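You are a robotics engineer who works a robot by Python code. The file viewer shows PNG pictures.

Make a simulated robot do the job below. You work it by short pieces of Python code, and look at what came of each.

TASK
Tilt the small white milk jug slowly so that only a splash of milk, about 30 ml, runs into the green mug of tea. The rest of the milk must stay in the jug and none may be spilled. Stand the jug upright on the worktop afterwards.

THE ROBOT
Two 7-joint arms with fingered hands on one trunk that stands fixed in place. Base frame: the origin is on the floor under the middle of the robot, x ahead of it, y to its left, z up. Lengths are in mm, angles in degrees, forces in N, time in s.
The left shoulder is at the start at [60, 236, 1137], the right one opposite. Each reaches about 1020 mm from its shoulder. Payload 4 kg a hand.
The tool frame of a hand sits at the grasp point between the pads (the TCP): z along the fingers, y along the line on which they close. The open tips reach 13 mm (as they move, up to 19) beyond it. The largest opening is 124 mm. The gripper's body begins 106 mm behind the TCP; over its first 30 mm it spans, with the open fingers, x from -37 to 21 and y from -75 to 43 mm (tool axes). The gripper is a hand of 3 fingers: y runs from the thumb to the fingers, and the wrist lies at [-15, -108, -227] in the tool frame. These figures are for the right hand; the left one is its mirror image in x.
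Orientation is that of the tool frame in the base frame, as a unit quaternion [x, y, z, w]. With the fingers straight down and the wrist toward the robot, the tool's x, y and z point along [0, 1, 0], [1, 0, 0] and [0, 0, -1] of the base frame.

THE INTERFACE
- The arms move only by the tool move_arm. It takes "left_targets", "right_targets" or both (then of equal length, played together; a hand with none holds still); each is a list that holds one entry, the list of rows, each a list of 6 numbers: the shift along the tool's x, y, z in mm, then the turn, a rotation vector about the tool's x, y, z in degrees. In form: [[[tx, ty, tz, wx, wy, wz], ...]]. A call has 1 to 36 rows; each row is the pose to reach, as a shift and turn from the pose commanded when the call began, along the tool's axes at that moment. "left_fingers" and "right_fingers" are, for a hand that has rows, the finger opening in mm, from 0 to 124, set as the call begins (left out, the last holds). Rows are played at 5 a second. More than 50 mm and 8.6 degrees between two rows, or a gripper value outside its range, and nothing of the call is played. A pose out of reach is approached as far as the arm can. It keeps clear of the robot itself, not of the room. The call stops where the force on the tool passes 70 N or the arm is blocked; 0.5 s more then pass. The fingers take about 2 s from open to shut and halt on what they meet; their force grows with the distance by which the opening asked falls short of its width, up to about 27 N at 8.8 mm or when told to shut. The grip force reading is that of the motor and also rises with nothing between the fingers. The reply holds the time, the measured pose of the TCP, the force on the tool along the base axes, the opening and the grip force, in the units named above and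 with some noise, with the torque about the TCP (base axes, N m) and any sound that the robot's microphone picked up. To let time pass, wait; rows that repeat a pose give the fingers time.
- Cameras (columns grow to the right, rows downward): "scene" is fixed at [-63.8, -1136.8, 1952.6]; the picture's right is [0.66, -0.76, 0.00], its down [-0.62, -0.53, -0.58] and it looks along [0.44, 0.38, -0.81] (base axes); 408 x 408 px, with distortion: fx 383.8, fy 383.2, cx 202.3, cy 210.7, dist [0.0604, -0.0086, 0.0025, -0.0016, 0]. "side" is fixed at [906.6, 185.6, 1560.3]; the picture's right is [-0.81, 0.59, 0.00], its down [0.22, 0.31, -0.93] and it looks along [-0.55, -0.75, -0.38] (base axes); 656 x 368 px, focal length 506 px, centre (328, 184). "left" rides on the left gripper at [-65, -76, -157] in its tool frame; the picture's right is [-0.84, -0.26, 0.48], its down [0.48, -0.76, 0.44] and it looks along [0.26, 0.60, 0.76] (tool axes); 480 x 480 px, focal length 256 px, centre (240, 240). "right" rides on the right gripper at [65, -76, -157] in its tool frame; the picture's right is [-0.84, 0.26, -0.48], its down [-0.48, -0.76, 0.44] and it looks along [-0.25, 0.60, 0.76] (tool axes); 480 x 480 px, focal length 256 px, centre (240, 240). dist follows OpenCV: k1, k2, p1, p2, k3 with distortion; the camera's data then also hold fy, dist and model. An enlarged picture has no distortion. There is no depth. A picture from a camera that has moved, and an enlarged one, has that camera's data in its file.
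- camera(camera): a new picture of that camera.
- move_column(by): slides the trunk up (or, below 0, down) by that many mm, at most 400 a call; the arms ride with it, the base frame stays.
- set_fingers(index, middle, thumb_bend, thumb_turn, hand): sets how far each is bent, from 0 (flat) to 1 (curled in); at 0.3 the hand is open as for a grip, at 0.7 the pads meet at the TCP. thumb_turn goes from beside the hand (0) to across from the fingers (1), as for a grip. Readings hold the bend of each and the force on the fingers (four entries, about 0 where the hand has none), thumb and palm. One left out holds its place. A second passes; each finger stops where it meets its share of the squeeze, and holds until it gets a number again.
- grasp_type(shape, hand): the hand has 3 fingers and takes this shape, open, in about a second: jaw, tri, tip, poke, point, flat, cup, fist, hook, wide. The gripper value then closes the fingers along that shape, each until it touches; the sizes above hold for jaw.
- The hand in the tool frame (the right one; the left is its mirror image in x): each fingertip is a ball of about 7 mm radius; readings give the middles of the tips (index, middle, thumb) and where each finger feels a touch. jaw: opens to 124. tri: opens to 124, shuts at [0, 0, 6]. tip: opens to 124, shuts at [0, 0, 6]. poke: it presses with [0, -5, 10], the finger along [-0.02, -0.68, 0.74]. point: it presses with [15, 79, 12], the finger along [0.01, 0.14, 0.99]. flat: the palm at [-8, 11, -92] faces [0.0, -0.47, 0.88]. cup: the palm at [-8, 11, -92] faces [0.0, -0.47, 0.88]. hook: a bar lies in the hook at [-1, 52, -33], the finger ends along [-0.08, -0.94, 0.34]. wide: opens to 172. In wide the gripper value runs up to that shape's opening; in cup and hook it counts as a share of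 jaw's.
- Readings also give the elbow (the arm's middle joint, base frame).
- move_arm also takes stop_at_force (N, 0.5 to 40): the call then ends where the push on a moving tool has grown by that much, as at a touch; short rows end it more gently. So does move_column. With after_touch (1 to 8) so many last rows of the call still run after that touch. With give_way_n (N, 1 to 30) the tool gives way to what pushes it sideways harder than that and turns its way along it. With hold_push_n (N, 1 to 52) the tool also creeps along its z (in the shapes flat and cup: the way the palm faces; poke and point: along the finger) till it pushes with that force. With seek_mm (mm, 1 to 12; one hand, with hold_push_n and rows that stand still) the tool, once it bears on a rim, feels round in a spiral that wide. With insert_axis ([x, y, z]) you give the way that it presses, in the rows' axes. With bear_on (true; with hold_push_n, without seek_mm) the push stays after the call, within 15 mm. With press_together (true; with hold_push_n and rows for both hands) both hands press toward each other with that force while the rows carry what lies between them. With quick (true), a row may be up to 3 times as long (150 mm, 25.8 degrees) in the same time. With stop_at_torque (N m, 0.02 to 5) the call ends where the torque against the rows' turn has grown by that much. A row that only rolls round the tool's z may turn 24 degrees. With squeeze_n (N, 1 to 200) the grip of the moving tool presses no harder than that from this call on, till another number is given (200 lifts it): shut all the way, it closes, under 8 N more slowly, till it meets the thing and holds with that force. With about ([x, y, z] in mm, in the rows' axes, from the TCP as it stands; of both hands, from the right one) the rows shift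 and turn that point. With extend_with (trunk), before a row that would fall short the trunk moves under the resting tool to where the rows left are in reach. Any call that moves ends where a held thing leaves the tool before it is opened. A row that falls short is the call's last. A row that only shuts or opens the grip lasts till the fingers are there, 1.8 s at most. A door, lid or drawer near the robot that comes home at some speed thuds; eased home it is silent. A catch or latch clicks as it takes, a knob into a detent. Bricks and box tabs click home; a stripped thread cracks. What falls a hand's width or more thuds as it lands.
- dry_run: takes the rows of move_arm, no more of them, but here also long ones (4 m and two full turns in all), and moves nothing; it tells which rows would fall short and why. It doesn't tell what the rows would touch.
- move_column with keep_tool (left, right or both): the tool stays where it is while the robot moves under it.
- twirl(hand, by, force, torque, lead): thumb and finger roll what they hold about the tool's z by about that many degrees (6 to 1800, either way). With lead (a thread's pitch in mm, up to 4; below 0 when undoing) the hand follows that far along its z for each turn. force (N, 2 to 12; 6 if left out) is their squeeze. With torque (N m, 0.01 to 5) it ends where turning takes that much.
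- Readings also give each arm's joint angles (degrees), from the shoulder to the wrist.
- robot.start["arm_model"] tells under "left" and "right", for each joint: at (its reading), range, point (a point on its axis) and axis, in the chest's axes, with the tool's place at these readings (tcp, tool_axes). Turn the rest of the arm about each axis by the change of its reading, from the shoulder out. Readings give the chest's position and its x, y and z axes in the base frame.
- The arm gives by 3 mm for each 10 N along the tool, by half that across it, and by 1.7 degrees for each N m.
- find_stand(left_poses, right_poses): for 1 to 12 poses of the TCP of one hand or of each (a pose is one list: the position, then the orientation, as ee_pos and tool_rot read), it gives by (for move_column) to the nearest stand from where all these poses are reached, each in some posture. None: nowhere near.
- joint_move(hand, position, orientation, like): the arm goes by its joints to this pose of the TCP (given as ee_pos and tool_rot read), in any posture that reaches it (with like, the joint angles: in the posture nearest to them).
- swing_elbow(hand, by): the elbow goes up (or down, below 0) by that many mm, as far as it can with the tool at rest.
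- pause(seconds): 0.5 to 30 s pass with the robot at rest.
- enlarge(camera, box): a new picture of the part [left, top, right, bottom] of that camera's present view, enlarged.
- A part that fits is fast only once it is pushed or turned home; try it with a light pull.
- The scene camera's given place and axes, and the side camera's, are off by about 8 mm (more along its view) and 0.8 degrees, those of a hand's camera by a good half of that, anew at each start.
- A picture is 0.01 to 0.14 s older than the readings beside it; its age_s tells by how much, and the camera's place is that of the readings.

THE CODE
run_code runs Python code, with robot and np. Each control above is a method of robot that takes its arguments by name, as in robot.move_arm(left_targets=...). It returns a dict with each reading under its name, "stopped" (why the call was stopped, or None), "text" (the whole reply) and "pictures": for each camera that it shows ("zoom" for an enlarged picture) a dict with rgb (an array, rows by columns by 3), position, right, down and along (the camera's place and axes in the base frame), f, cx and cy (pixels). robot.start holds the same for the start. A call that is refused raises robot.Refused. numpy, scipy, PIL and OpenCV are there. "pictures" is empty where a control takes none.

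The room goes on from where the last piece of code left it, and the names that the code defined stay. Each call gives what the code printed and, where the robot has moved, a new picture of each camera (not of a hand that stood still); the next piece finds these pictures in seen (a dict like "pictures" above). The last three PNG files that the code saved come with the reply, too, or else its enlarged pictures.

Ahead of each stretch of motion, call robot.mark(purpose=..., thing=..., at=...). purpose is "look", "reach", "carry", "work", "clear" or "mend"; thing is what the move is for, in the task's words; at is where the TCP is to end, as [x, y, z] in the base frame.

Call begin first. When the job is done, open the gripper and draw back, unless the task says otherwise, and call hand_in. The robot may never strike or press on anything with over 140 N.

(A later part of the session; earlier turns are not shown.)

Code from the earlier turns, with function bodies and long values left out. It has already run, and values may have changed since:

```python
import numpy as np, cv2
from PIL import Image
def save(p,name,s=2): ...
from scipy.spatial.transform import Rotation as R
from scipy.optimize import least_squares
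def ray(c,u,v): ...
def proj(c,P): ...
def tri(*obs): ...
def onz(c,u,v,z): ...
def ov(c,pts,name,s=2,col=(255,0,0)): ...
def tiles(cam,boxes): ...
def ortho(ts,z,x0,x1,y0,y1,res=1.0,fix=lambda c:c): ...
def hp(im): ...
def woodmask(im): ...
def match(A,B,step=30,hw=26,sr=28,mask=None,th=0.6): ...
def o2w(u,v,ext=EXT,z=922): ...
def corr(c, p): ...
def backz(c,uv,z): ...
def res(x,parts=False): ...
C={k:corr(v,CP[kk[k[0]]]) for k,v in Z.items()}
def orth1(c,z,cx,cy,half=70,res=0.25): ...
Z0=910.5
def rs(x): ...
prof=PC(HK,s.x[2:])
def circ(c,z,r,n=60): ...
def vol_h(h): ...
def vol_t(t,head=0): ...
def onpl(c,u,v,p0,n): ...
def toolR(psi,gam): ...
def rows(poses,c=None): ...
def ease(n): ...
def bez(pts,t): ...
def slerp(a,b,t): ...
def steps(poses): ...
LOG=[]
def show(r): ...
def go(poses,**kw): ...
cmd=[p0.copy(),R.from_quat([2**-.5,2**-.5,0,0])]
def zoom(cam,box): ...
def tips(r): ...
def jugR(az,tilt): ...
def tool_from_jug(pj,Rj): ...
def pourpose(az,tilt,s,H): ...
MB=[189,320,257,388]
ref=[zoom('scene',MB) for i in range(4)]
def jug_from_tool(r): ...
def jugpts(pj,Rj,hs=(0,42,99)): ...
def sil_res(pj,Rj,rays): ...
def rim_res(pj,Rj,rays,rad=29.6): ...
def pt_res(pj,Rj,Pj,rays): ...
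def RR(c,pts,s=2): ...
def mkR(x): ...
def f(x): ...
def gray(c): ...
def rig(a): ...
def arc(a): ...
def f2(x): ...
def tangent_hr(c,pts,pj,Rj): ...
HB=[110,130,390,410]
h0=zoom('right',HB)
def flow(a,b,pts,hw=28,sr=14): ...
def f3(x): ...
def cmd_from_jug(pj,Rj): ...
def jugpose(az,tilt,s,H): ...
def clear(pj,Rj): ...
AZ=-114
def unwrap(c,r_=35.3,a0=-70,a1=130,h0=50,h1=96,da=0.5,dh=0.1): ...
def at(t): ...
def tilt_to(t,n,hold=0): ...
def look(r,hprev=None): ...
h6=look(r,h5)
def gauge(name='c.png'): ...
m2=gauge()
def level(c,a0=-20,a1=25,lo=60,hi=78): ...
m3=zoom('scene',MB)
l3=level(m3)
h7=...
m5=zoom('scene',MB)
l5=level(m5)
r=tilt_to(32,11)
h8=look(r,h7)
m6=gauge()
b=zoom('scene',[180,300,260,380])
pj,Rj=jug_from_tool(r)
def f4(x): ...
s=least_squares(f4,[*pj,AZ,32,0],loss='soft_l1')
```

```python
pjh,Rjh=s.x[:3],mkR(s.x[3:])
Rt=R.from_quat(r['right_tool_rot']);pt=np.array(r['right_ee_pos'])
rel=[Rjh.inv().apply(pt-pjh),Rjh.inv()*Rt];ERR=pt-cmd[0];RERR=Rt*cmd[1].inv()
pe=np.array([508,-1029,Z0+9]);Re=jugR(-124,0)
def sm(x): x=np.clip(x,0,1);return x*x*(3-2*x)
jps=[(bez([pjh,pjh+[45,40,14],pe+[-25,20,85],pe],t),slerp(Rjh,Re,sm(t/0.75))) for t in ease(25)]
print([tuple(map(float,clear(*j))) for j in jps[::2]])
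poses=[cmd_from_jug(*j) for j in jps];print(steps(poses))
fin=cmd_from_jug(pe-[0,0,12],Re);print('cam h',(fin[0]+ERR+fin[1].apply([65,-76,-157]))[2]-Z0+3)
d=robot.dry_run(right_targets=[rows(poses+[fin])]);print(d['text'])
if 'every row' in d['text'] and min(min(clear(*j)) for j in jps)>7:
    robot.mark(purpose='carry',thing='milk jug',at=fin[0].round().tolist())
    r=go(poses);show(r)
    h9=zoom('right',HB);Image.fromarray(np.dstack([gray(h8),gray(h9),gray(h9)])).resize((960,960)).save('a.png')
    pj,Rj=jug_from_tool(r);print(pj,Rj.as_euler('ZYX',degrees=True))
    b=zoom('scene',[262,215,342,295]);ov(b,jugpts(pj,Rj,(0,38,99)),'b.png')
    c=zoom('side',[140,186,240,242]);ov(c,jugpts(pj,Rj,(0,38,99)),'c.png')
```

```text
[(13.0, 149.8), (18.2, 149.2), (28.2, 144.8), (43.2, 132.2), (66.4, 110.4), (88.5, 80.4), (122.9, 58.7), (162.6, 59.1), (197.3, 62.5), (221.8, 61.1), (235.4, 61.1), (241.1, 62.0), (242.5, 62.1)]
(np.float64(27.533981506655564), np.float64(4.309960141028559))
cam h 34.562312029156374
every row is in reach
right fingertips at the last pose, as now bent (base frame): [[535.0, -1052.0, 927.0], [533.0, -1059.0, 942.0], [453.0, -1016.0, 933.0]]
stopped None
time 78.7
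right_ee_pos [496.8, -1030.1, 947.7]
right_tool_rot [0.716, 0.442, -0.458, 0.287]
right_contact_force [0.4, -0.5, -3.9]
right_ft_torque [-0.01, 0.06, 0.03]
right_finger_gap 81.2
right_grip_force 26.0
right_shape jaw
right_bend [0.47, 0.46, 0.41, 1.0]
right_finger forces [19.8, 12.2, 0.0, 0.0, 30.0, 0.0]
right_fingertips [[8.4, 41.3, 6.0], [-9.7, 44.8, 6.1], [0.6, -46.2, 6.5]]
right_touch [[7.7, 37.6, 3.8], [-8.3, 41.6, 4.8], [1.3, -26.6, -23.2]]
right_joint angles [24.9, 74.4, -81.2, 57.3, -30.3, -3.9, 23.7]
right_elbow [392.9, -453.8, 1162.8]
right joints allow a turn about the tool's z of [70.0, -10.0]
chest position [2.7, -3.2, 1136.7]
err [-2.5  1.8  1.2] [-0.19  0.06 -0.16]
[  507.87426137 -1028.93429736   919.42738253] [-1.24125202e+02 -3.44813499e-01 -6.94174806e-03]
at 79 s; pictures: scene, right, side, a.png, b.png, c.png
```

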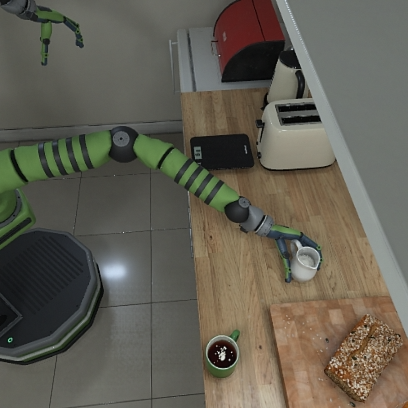

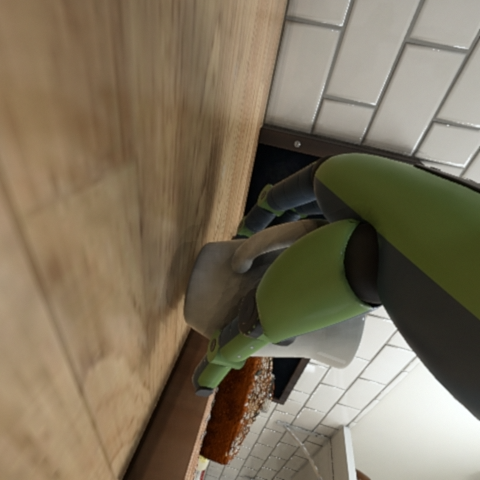

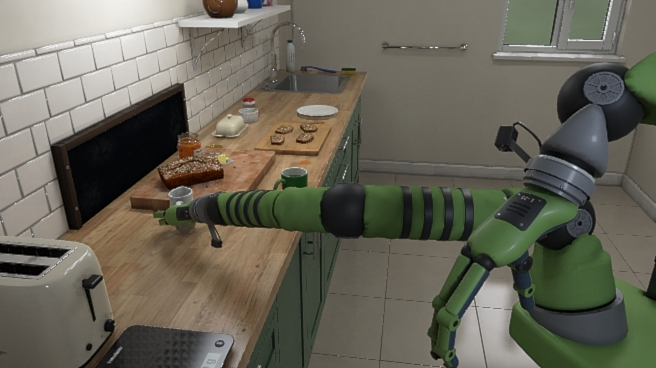

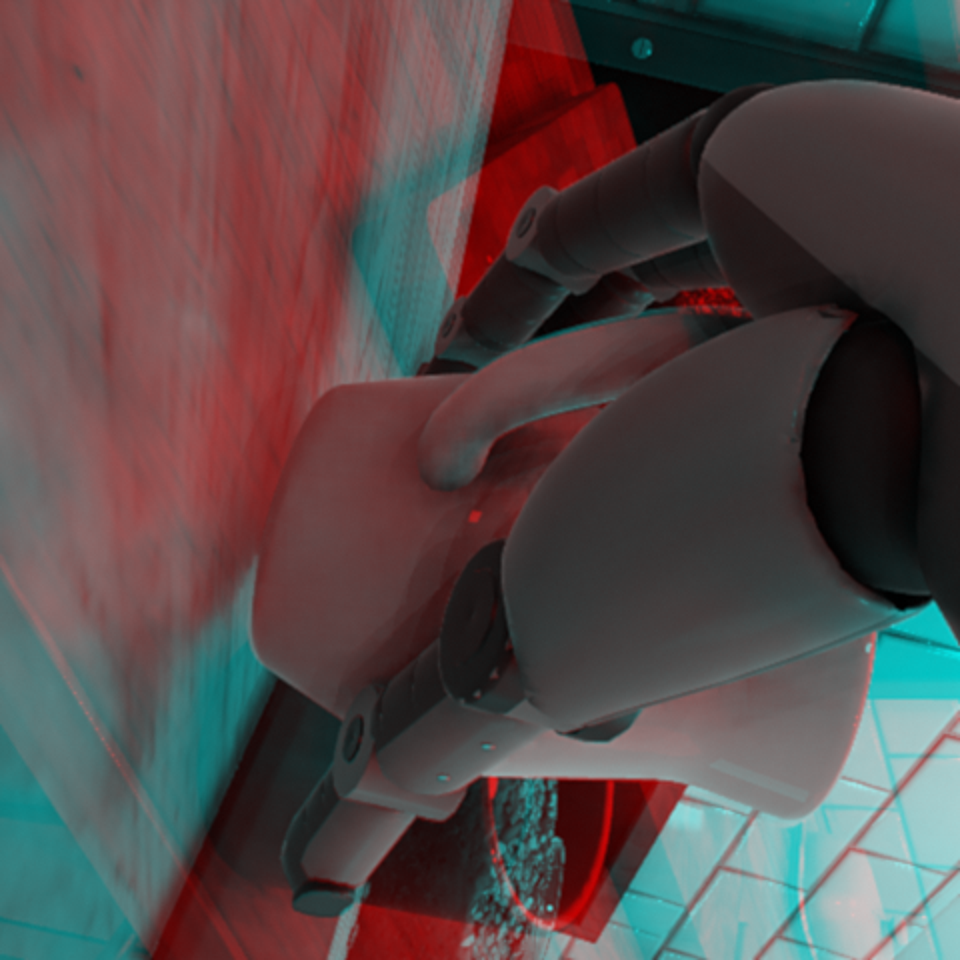

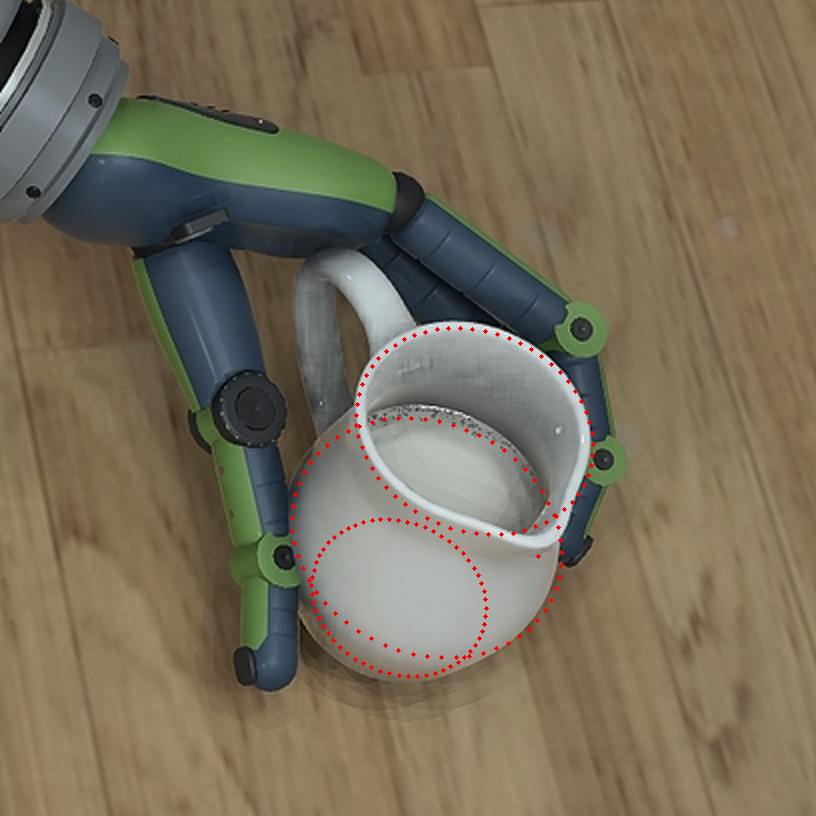

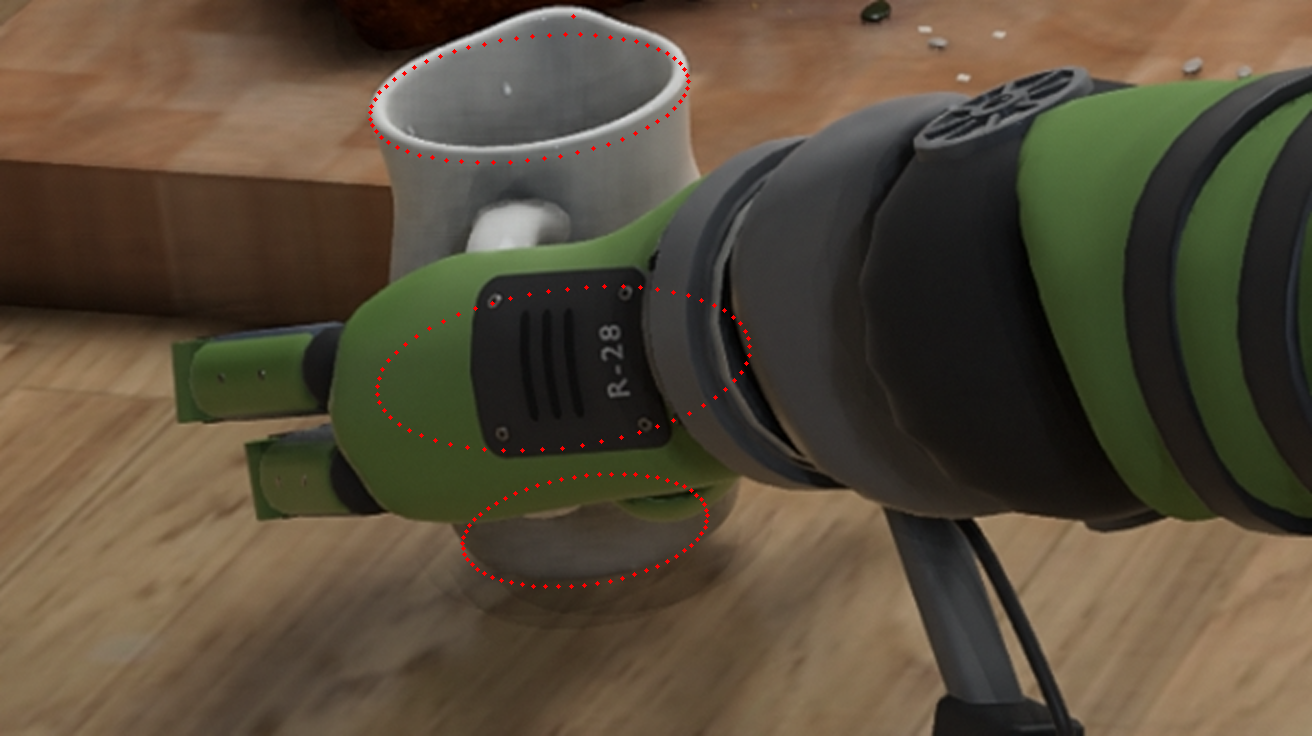

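```python
a=cmd[0].copy();Rp=cmd[1]
zs=[2.5,5,7,8.5,9.7,10.7,11.6,12.4,13.2,14,14.8]
r=go([(a-[0,0,z],Rp) for z in zs],stop_at_force=3.5);show(r)
```

```text
stopped stopped in row 9 (right hand): the force on the tool changed by as much as was asked; the commanded pose now lies on the row's line, as far along as the tool got
time 81.0
right_ee_pos [497.5, -1030.9, 937.4]
right_tool_rot [0.716, 0.443, -0.457, 0.286]
right_contact_force [0.1, -0.4, -1.3]
right_ft_torque [-0.02, -0.03, 0.0]
right_finger_gap 81.2
right_grip_force 25.9
right_shape jaw
right_bend [0.47, 0.46, 0.41, 1.0]
right_finger forces [19.9, 12.2, 0.1, 0.1, 29.6, 0.1]
right_fingertips [[7.6, 41.9, 6.0], [-9.1, 44.1, 6.9], [0.6, -46.2, 6.5]]
right_touch [[8.2, 38.0, 4.2], [-9.8, 40.2, 6.1], [0.7, -26.3, -22.8]]
right_joint angles [25.5, 75.8, -82.0, 56.5, -29.1, -4.0, 24.2]
right_elbow [393.3, -458.0, 1154.0]
right joints allow a turn about the tool's z of [70.0, -10.0]
chest position [2.7, -3.1, 1136.6]
err [-1.8  1.  -9.1] [-0.01  0.06 -0.1 ]
at 81 s; pictures: scene, right, side
```

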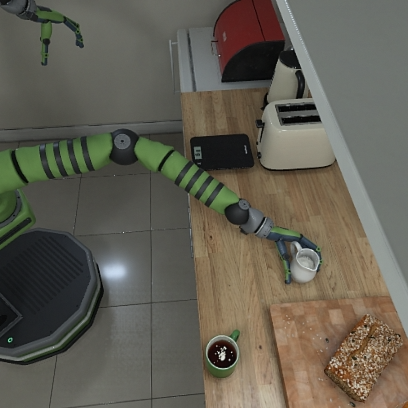

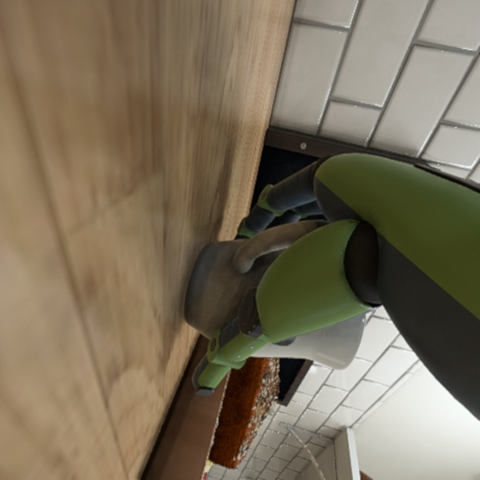

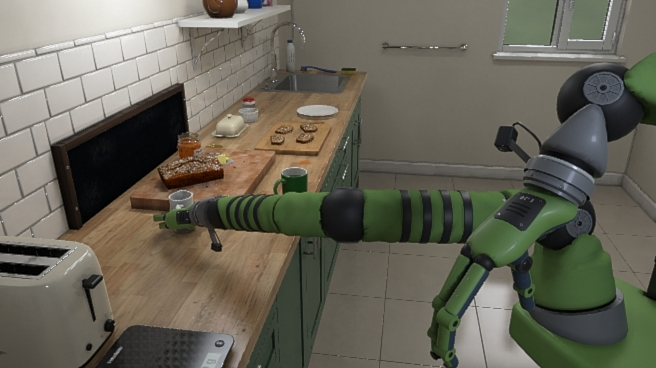

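```python
cmd[0]=a-[0,0,11.5]
zt=Rp.apply([0,0,1]);a=cmd[0].copy();end=a-150*zt+np.array([-15,10,50])
robot.mark(purpose='clear',thing='milk jug',at=end.round().tolist())
r=go([(a-[0,0,0.5],Rp)],right_fingers=116);print(r['right_finger forces'],r['right_fingertips'],r['stopped'])
ft=np.array(r['right_fingertips'])
if max(r['right_finger forces'])<1 and ft[0,1]>56 and ft[1,1]>56 and ft[2,1]<-56:
    r=go([(bez([a,a-110*zt,end],t),Rp) for t in ease(12)])
show(r)
A1=zoom('scene',[273,228,341,296]);A2=zoom('side',[140,180,240,236]);A3=zoom('scene',[180,220,368,408])
save(A1,'a.png');save(A2,'b.png');save(A3,'c.png',2.5)
```

```text
[0.0, 0.0, 0.1, 0.0, 0.1, 0.0] [[7.8, 64.4, 5.1], [-8.7, 66.5, 5.3], [0.4, -65.1, 3.6]] None
stopped None
time 85.4
right_ee_pos [541.6, -896.6, 1051.2]
right_tool_rot [0.716, 0.443, -0.457, 0.286]
right_contact_force [1.2, 0.1, 0.6]
right_ft_torque [-0.01, -0.03, 0.03]
right_finger_gap 114.4
right_grip_force 0.1
right_shape jaw
right_bend [0.33, 0.32, 0.17, 0.98]
right_finger forces [0.1, 0.0, 0.1, 0.0, 0.0, 0.0]
right_fingertips [[7.8, 64.4, 5.1], [-8.7, 66.5, 5.3], [0.4, -65.1, 3.6]]
right_joint angles [0.2, 67.0, -86.3, 79.8, -31.4, -2.1, 19.4]
right_elbow [430.1, -327.8, 1263.0]
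right joints allow a turn about the tool's z of [110.0, -80.0]
chest position [2.8, -1.4, 1136.0]
err [-2.6  3.   3.3] [-0.01  0.06 -0.1 ]
at 85 s; pictures: scene, right, side, a.png, b.png, c.png
```

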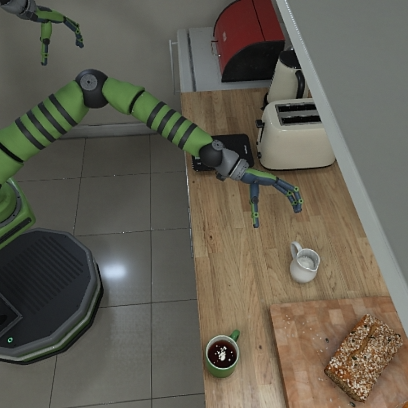

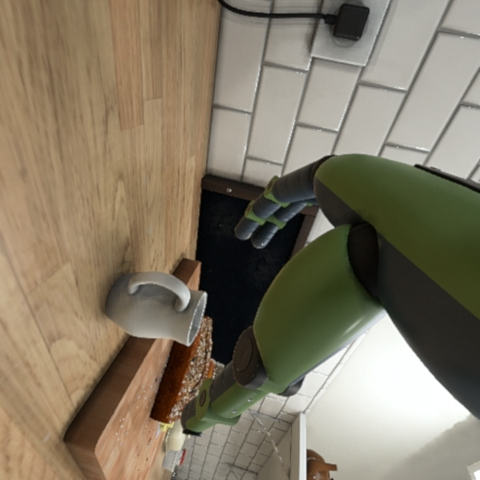

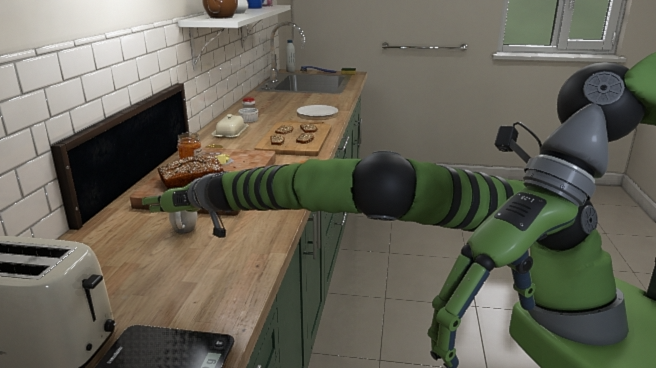

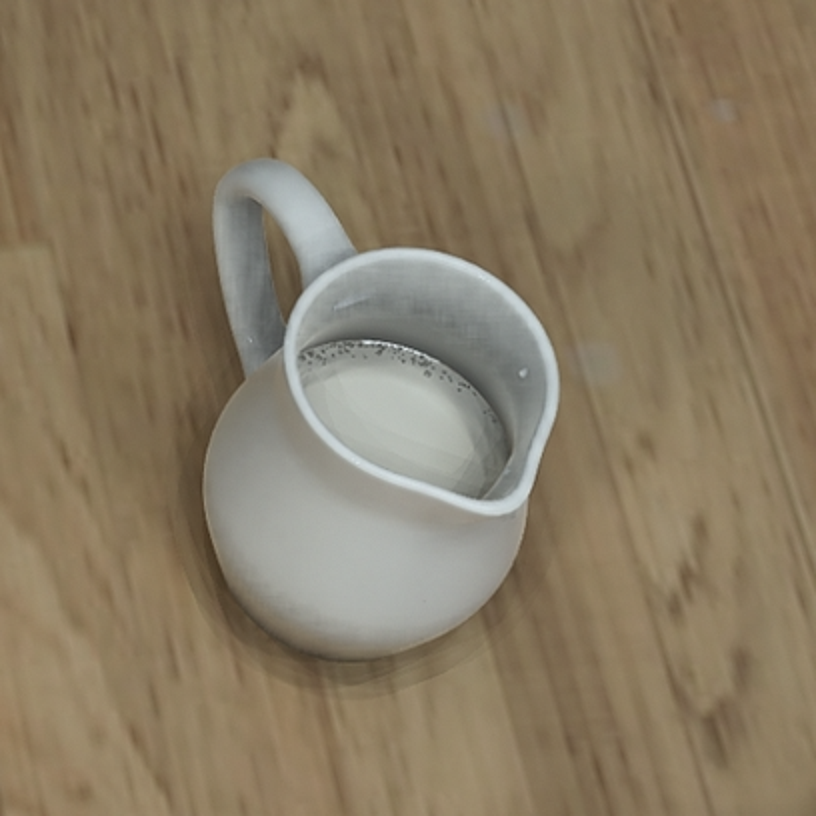

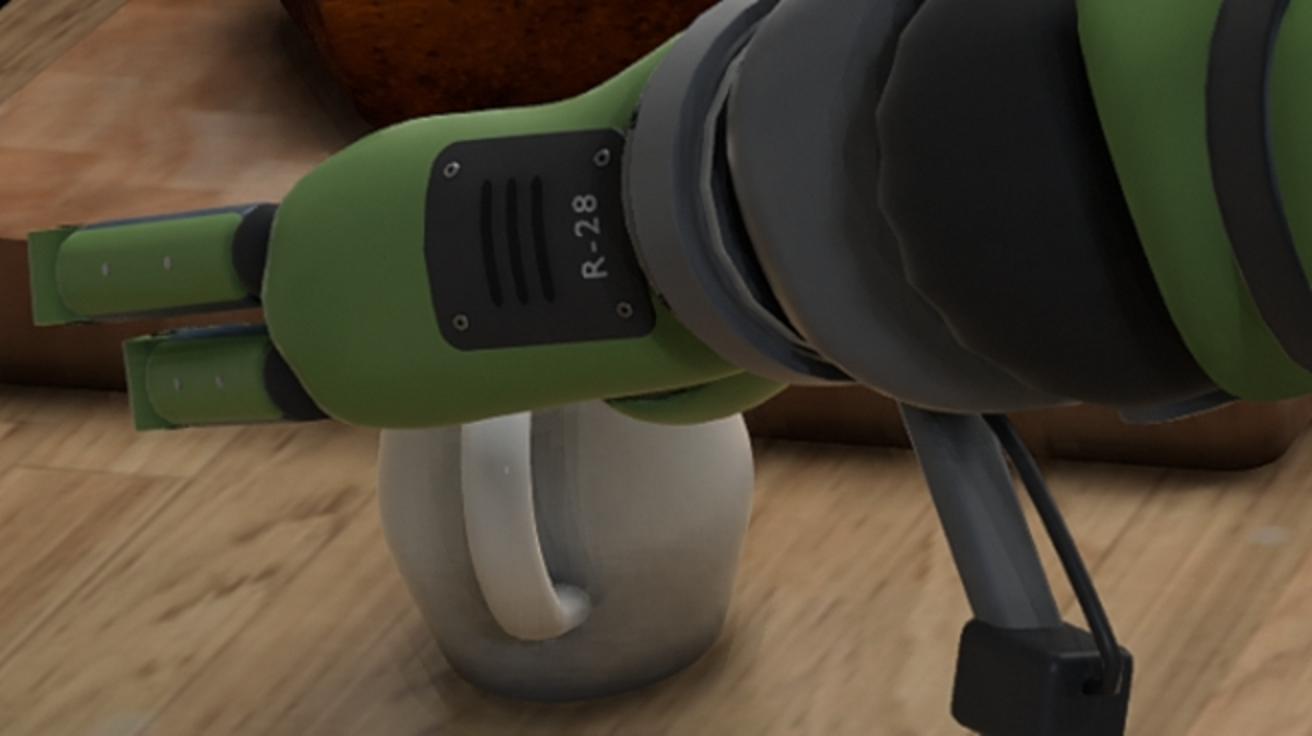

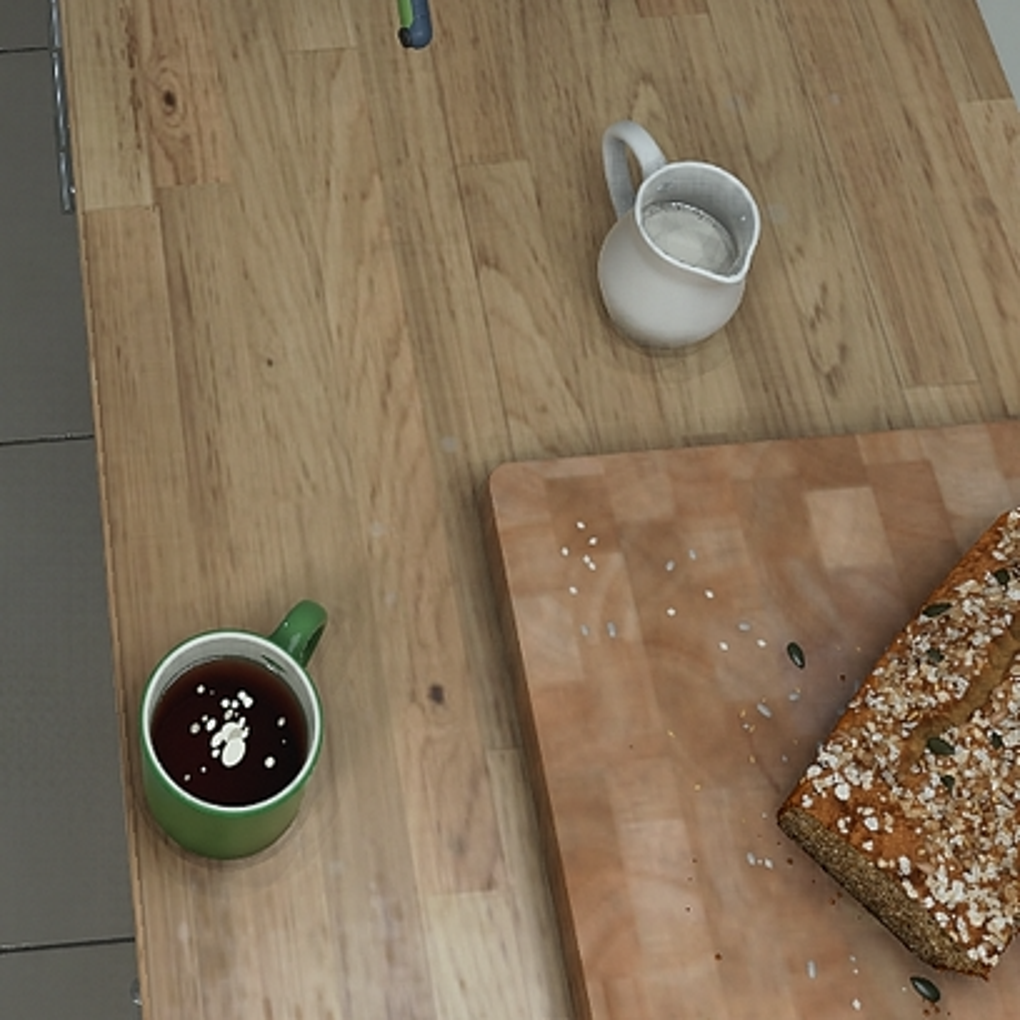

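```python
def rimc(c,pts):
    P=np.array([onz(c,u/2,v/2,Z0+99) for u,v in pts]);return least_squares(lambda x:np.linalg.norm(P[:,:2]-x[:2],axis=1)-x[2],[505,-1030,30]).x
c_new=rimc(A1,[(290,345),(306,297),(345,264),(400,252),(465,265),(520,304),(552,365),(305,405),(345,455)])
c_old=rimc(C['sj'],[(311,350),(327,300),(367,267),(422,255),(487,268),(542,307),(575,368),(326,408),(366,457)])
print(c_new.round(1),c_old.round(1))
def jl(c,cen):
    hh_=np.arange(80,40,-0.1);A,H=np.meshgrid(np.radians(np.arange(-20,40,0.5)),hh_);rr_=prof(H.ravel())-3
    P=np.stack([cen[0]+rr_*np.cos(A.ravel()),cen[1]+rr_*np.sin(A.ravel()),Z0+H.ravel()],1);uv=proj(c,P).astype(np.float32)-.5
    return cv2.remap(c['rgb'],uv[:,0].reshape(A.shape),uv[:,1].reshape(A.shape),cv2.INTER_CUBIC)
U=np.hstack([jl(C['sj'],c_old),jl(A1,c_new)]).copy()
for h in range(45,80,5): U[int((80-h)*10),::6]=(255,0,0)
save(U,'a.png',2.5)
for nm,c,cen,edge in [('old',C['sj'],c_old,[(350,337),(390,332),(430,338),(470,356),(505,385)]),('new',A1,c_new,[(330,343),(365,340),(405,346),(445,364),(480,392)])]:
    hs_=[]
    for u,v in edge:
        hq=np.arange(40,80,0.1);e=[np.linalg.norm(onz(c,u/2,v/2,Z0+h)[:2]-cen[:2])-(prof(h)-3) for h in hq];hs_.append(hq[np.argmin(np.abs(e))])
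    print(nm,np.round(hs_,1),round(vol_h(np.mean(hs_))))
print(level(zoom('scene',MB)))
print([l for q in LOG for l in q['text'].split('\n') if any(w in l.lower() for w in ('sound','heard','thud','click'))])
save(zoom('scene',[180,310,270,400]),'b.png');save(zoom('scene',[110,250,230,370]),'c.png')
```

```text
[  509.  -1029.2    29.9] [  511.5 -1033.4    30. ]
old [64.6 63.1 62.7 62.3 62.3] 182
new [52.3 52.7 53.3 53.2 53.4] 152
(71.8, 0.67)
[]
at 85 s; pictures: a.png, b.png, c.png
```

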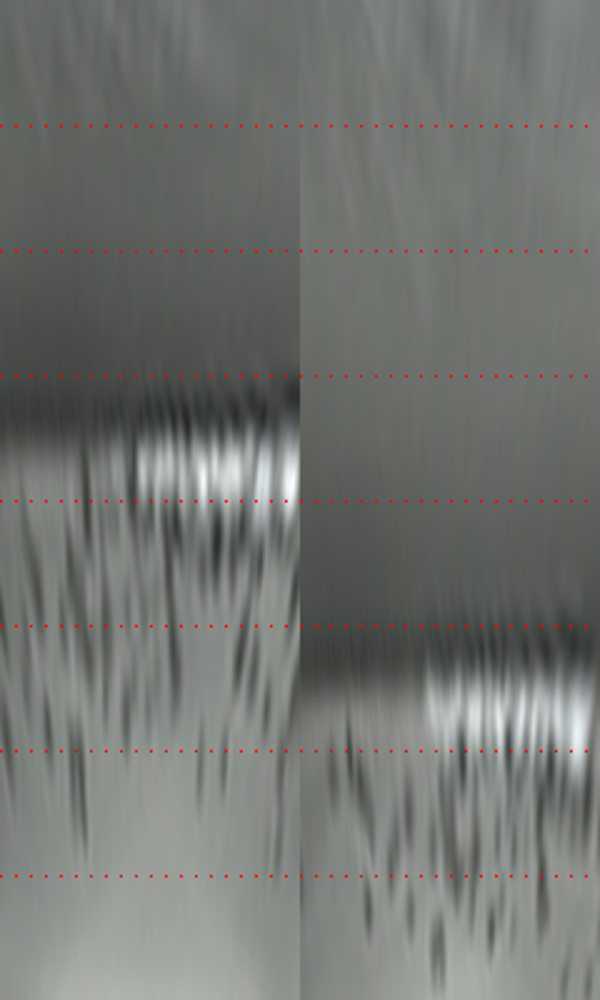

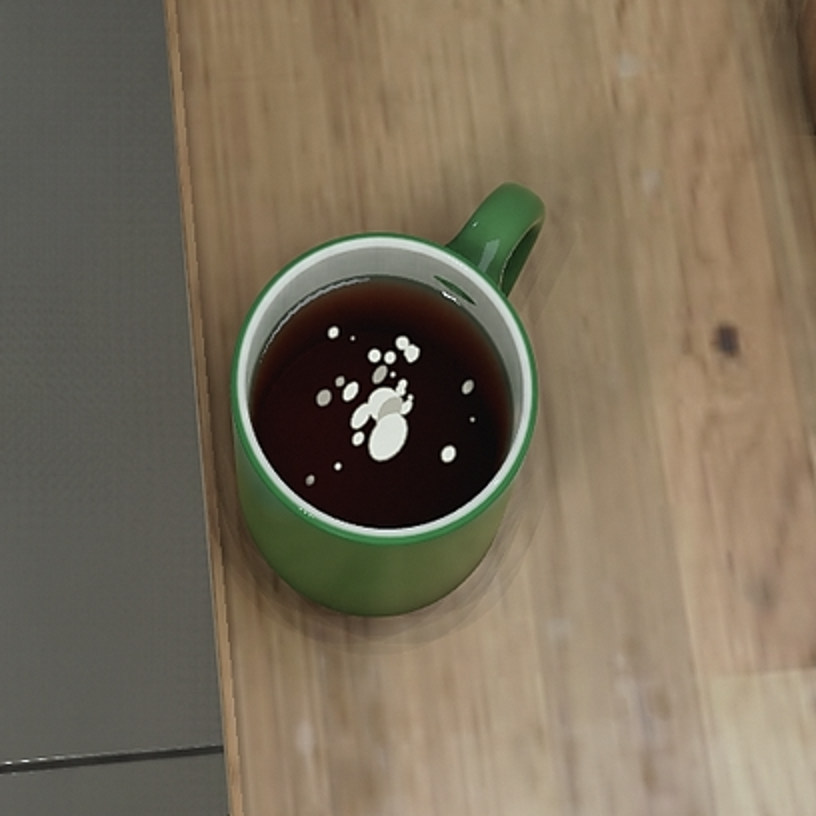

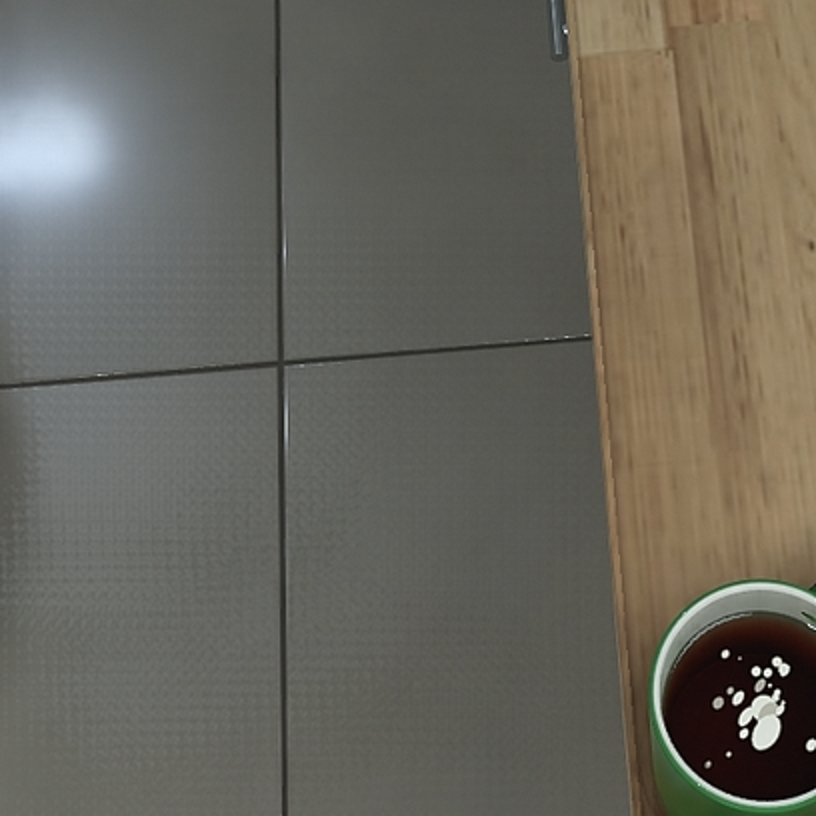

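Request:
hand_in()

```text
Handed in.
```

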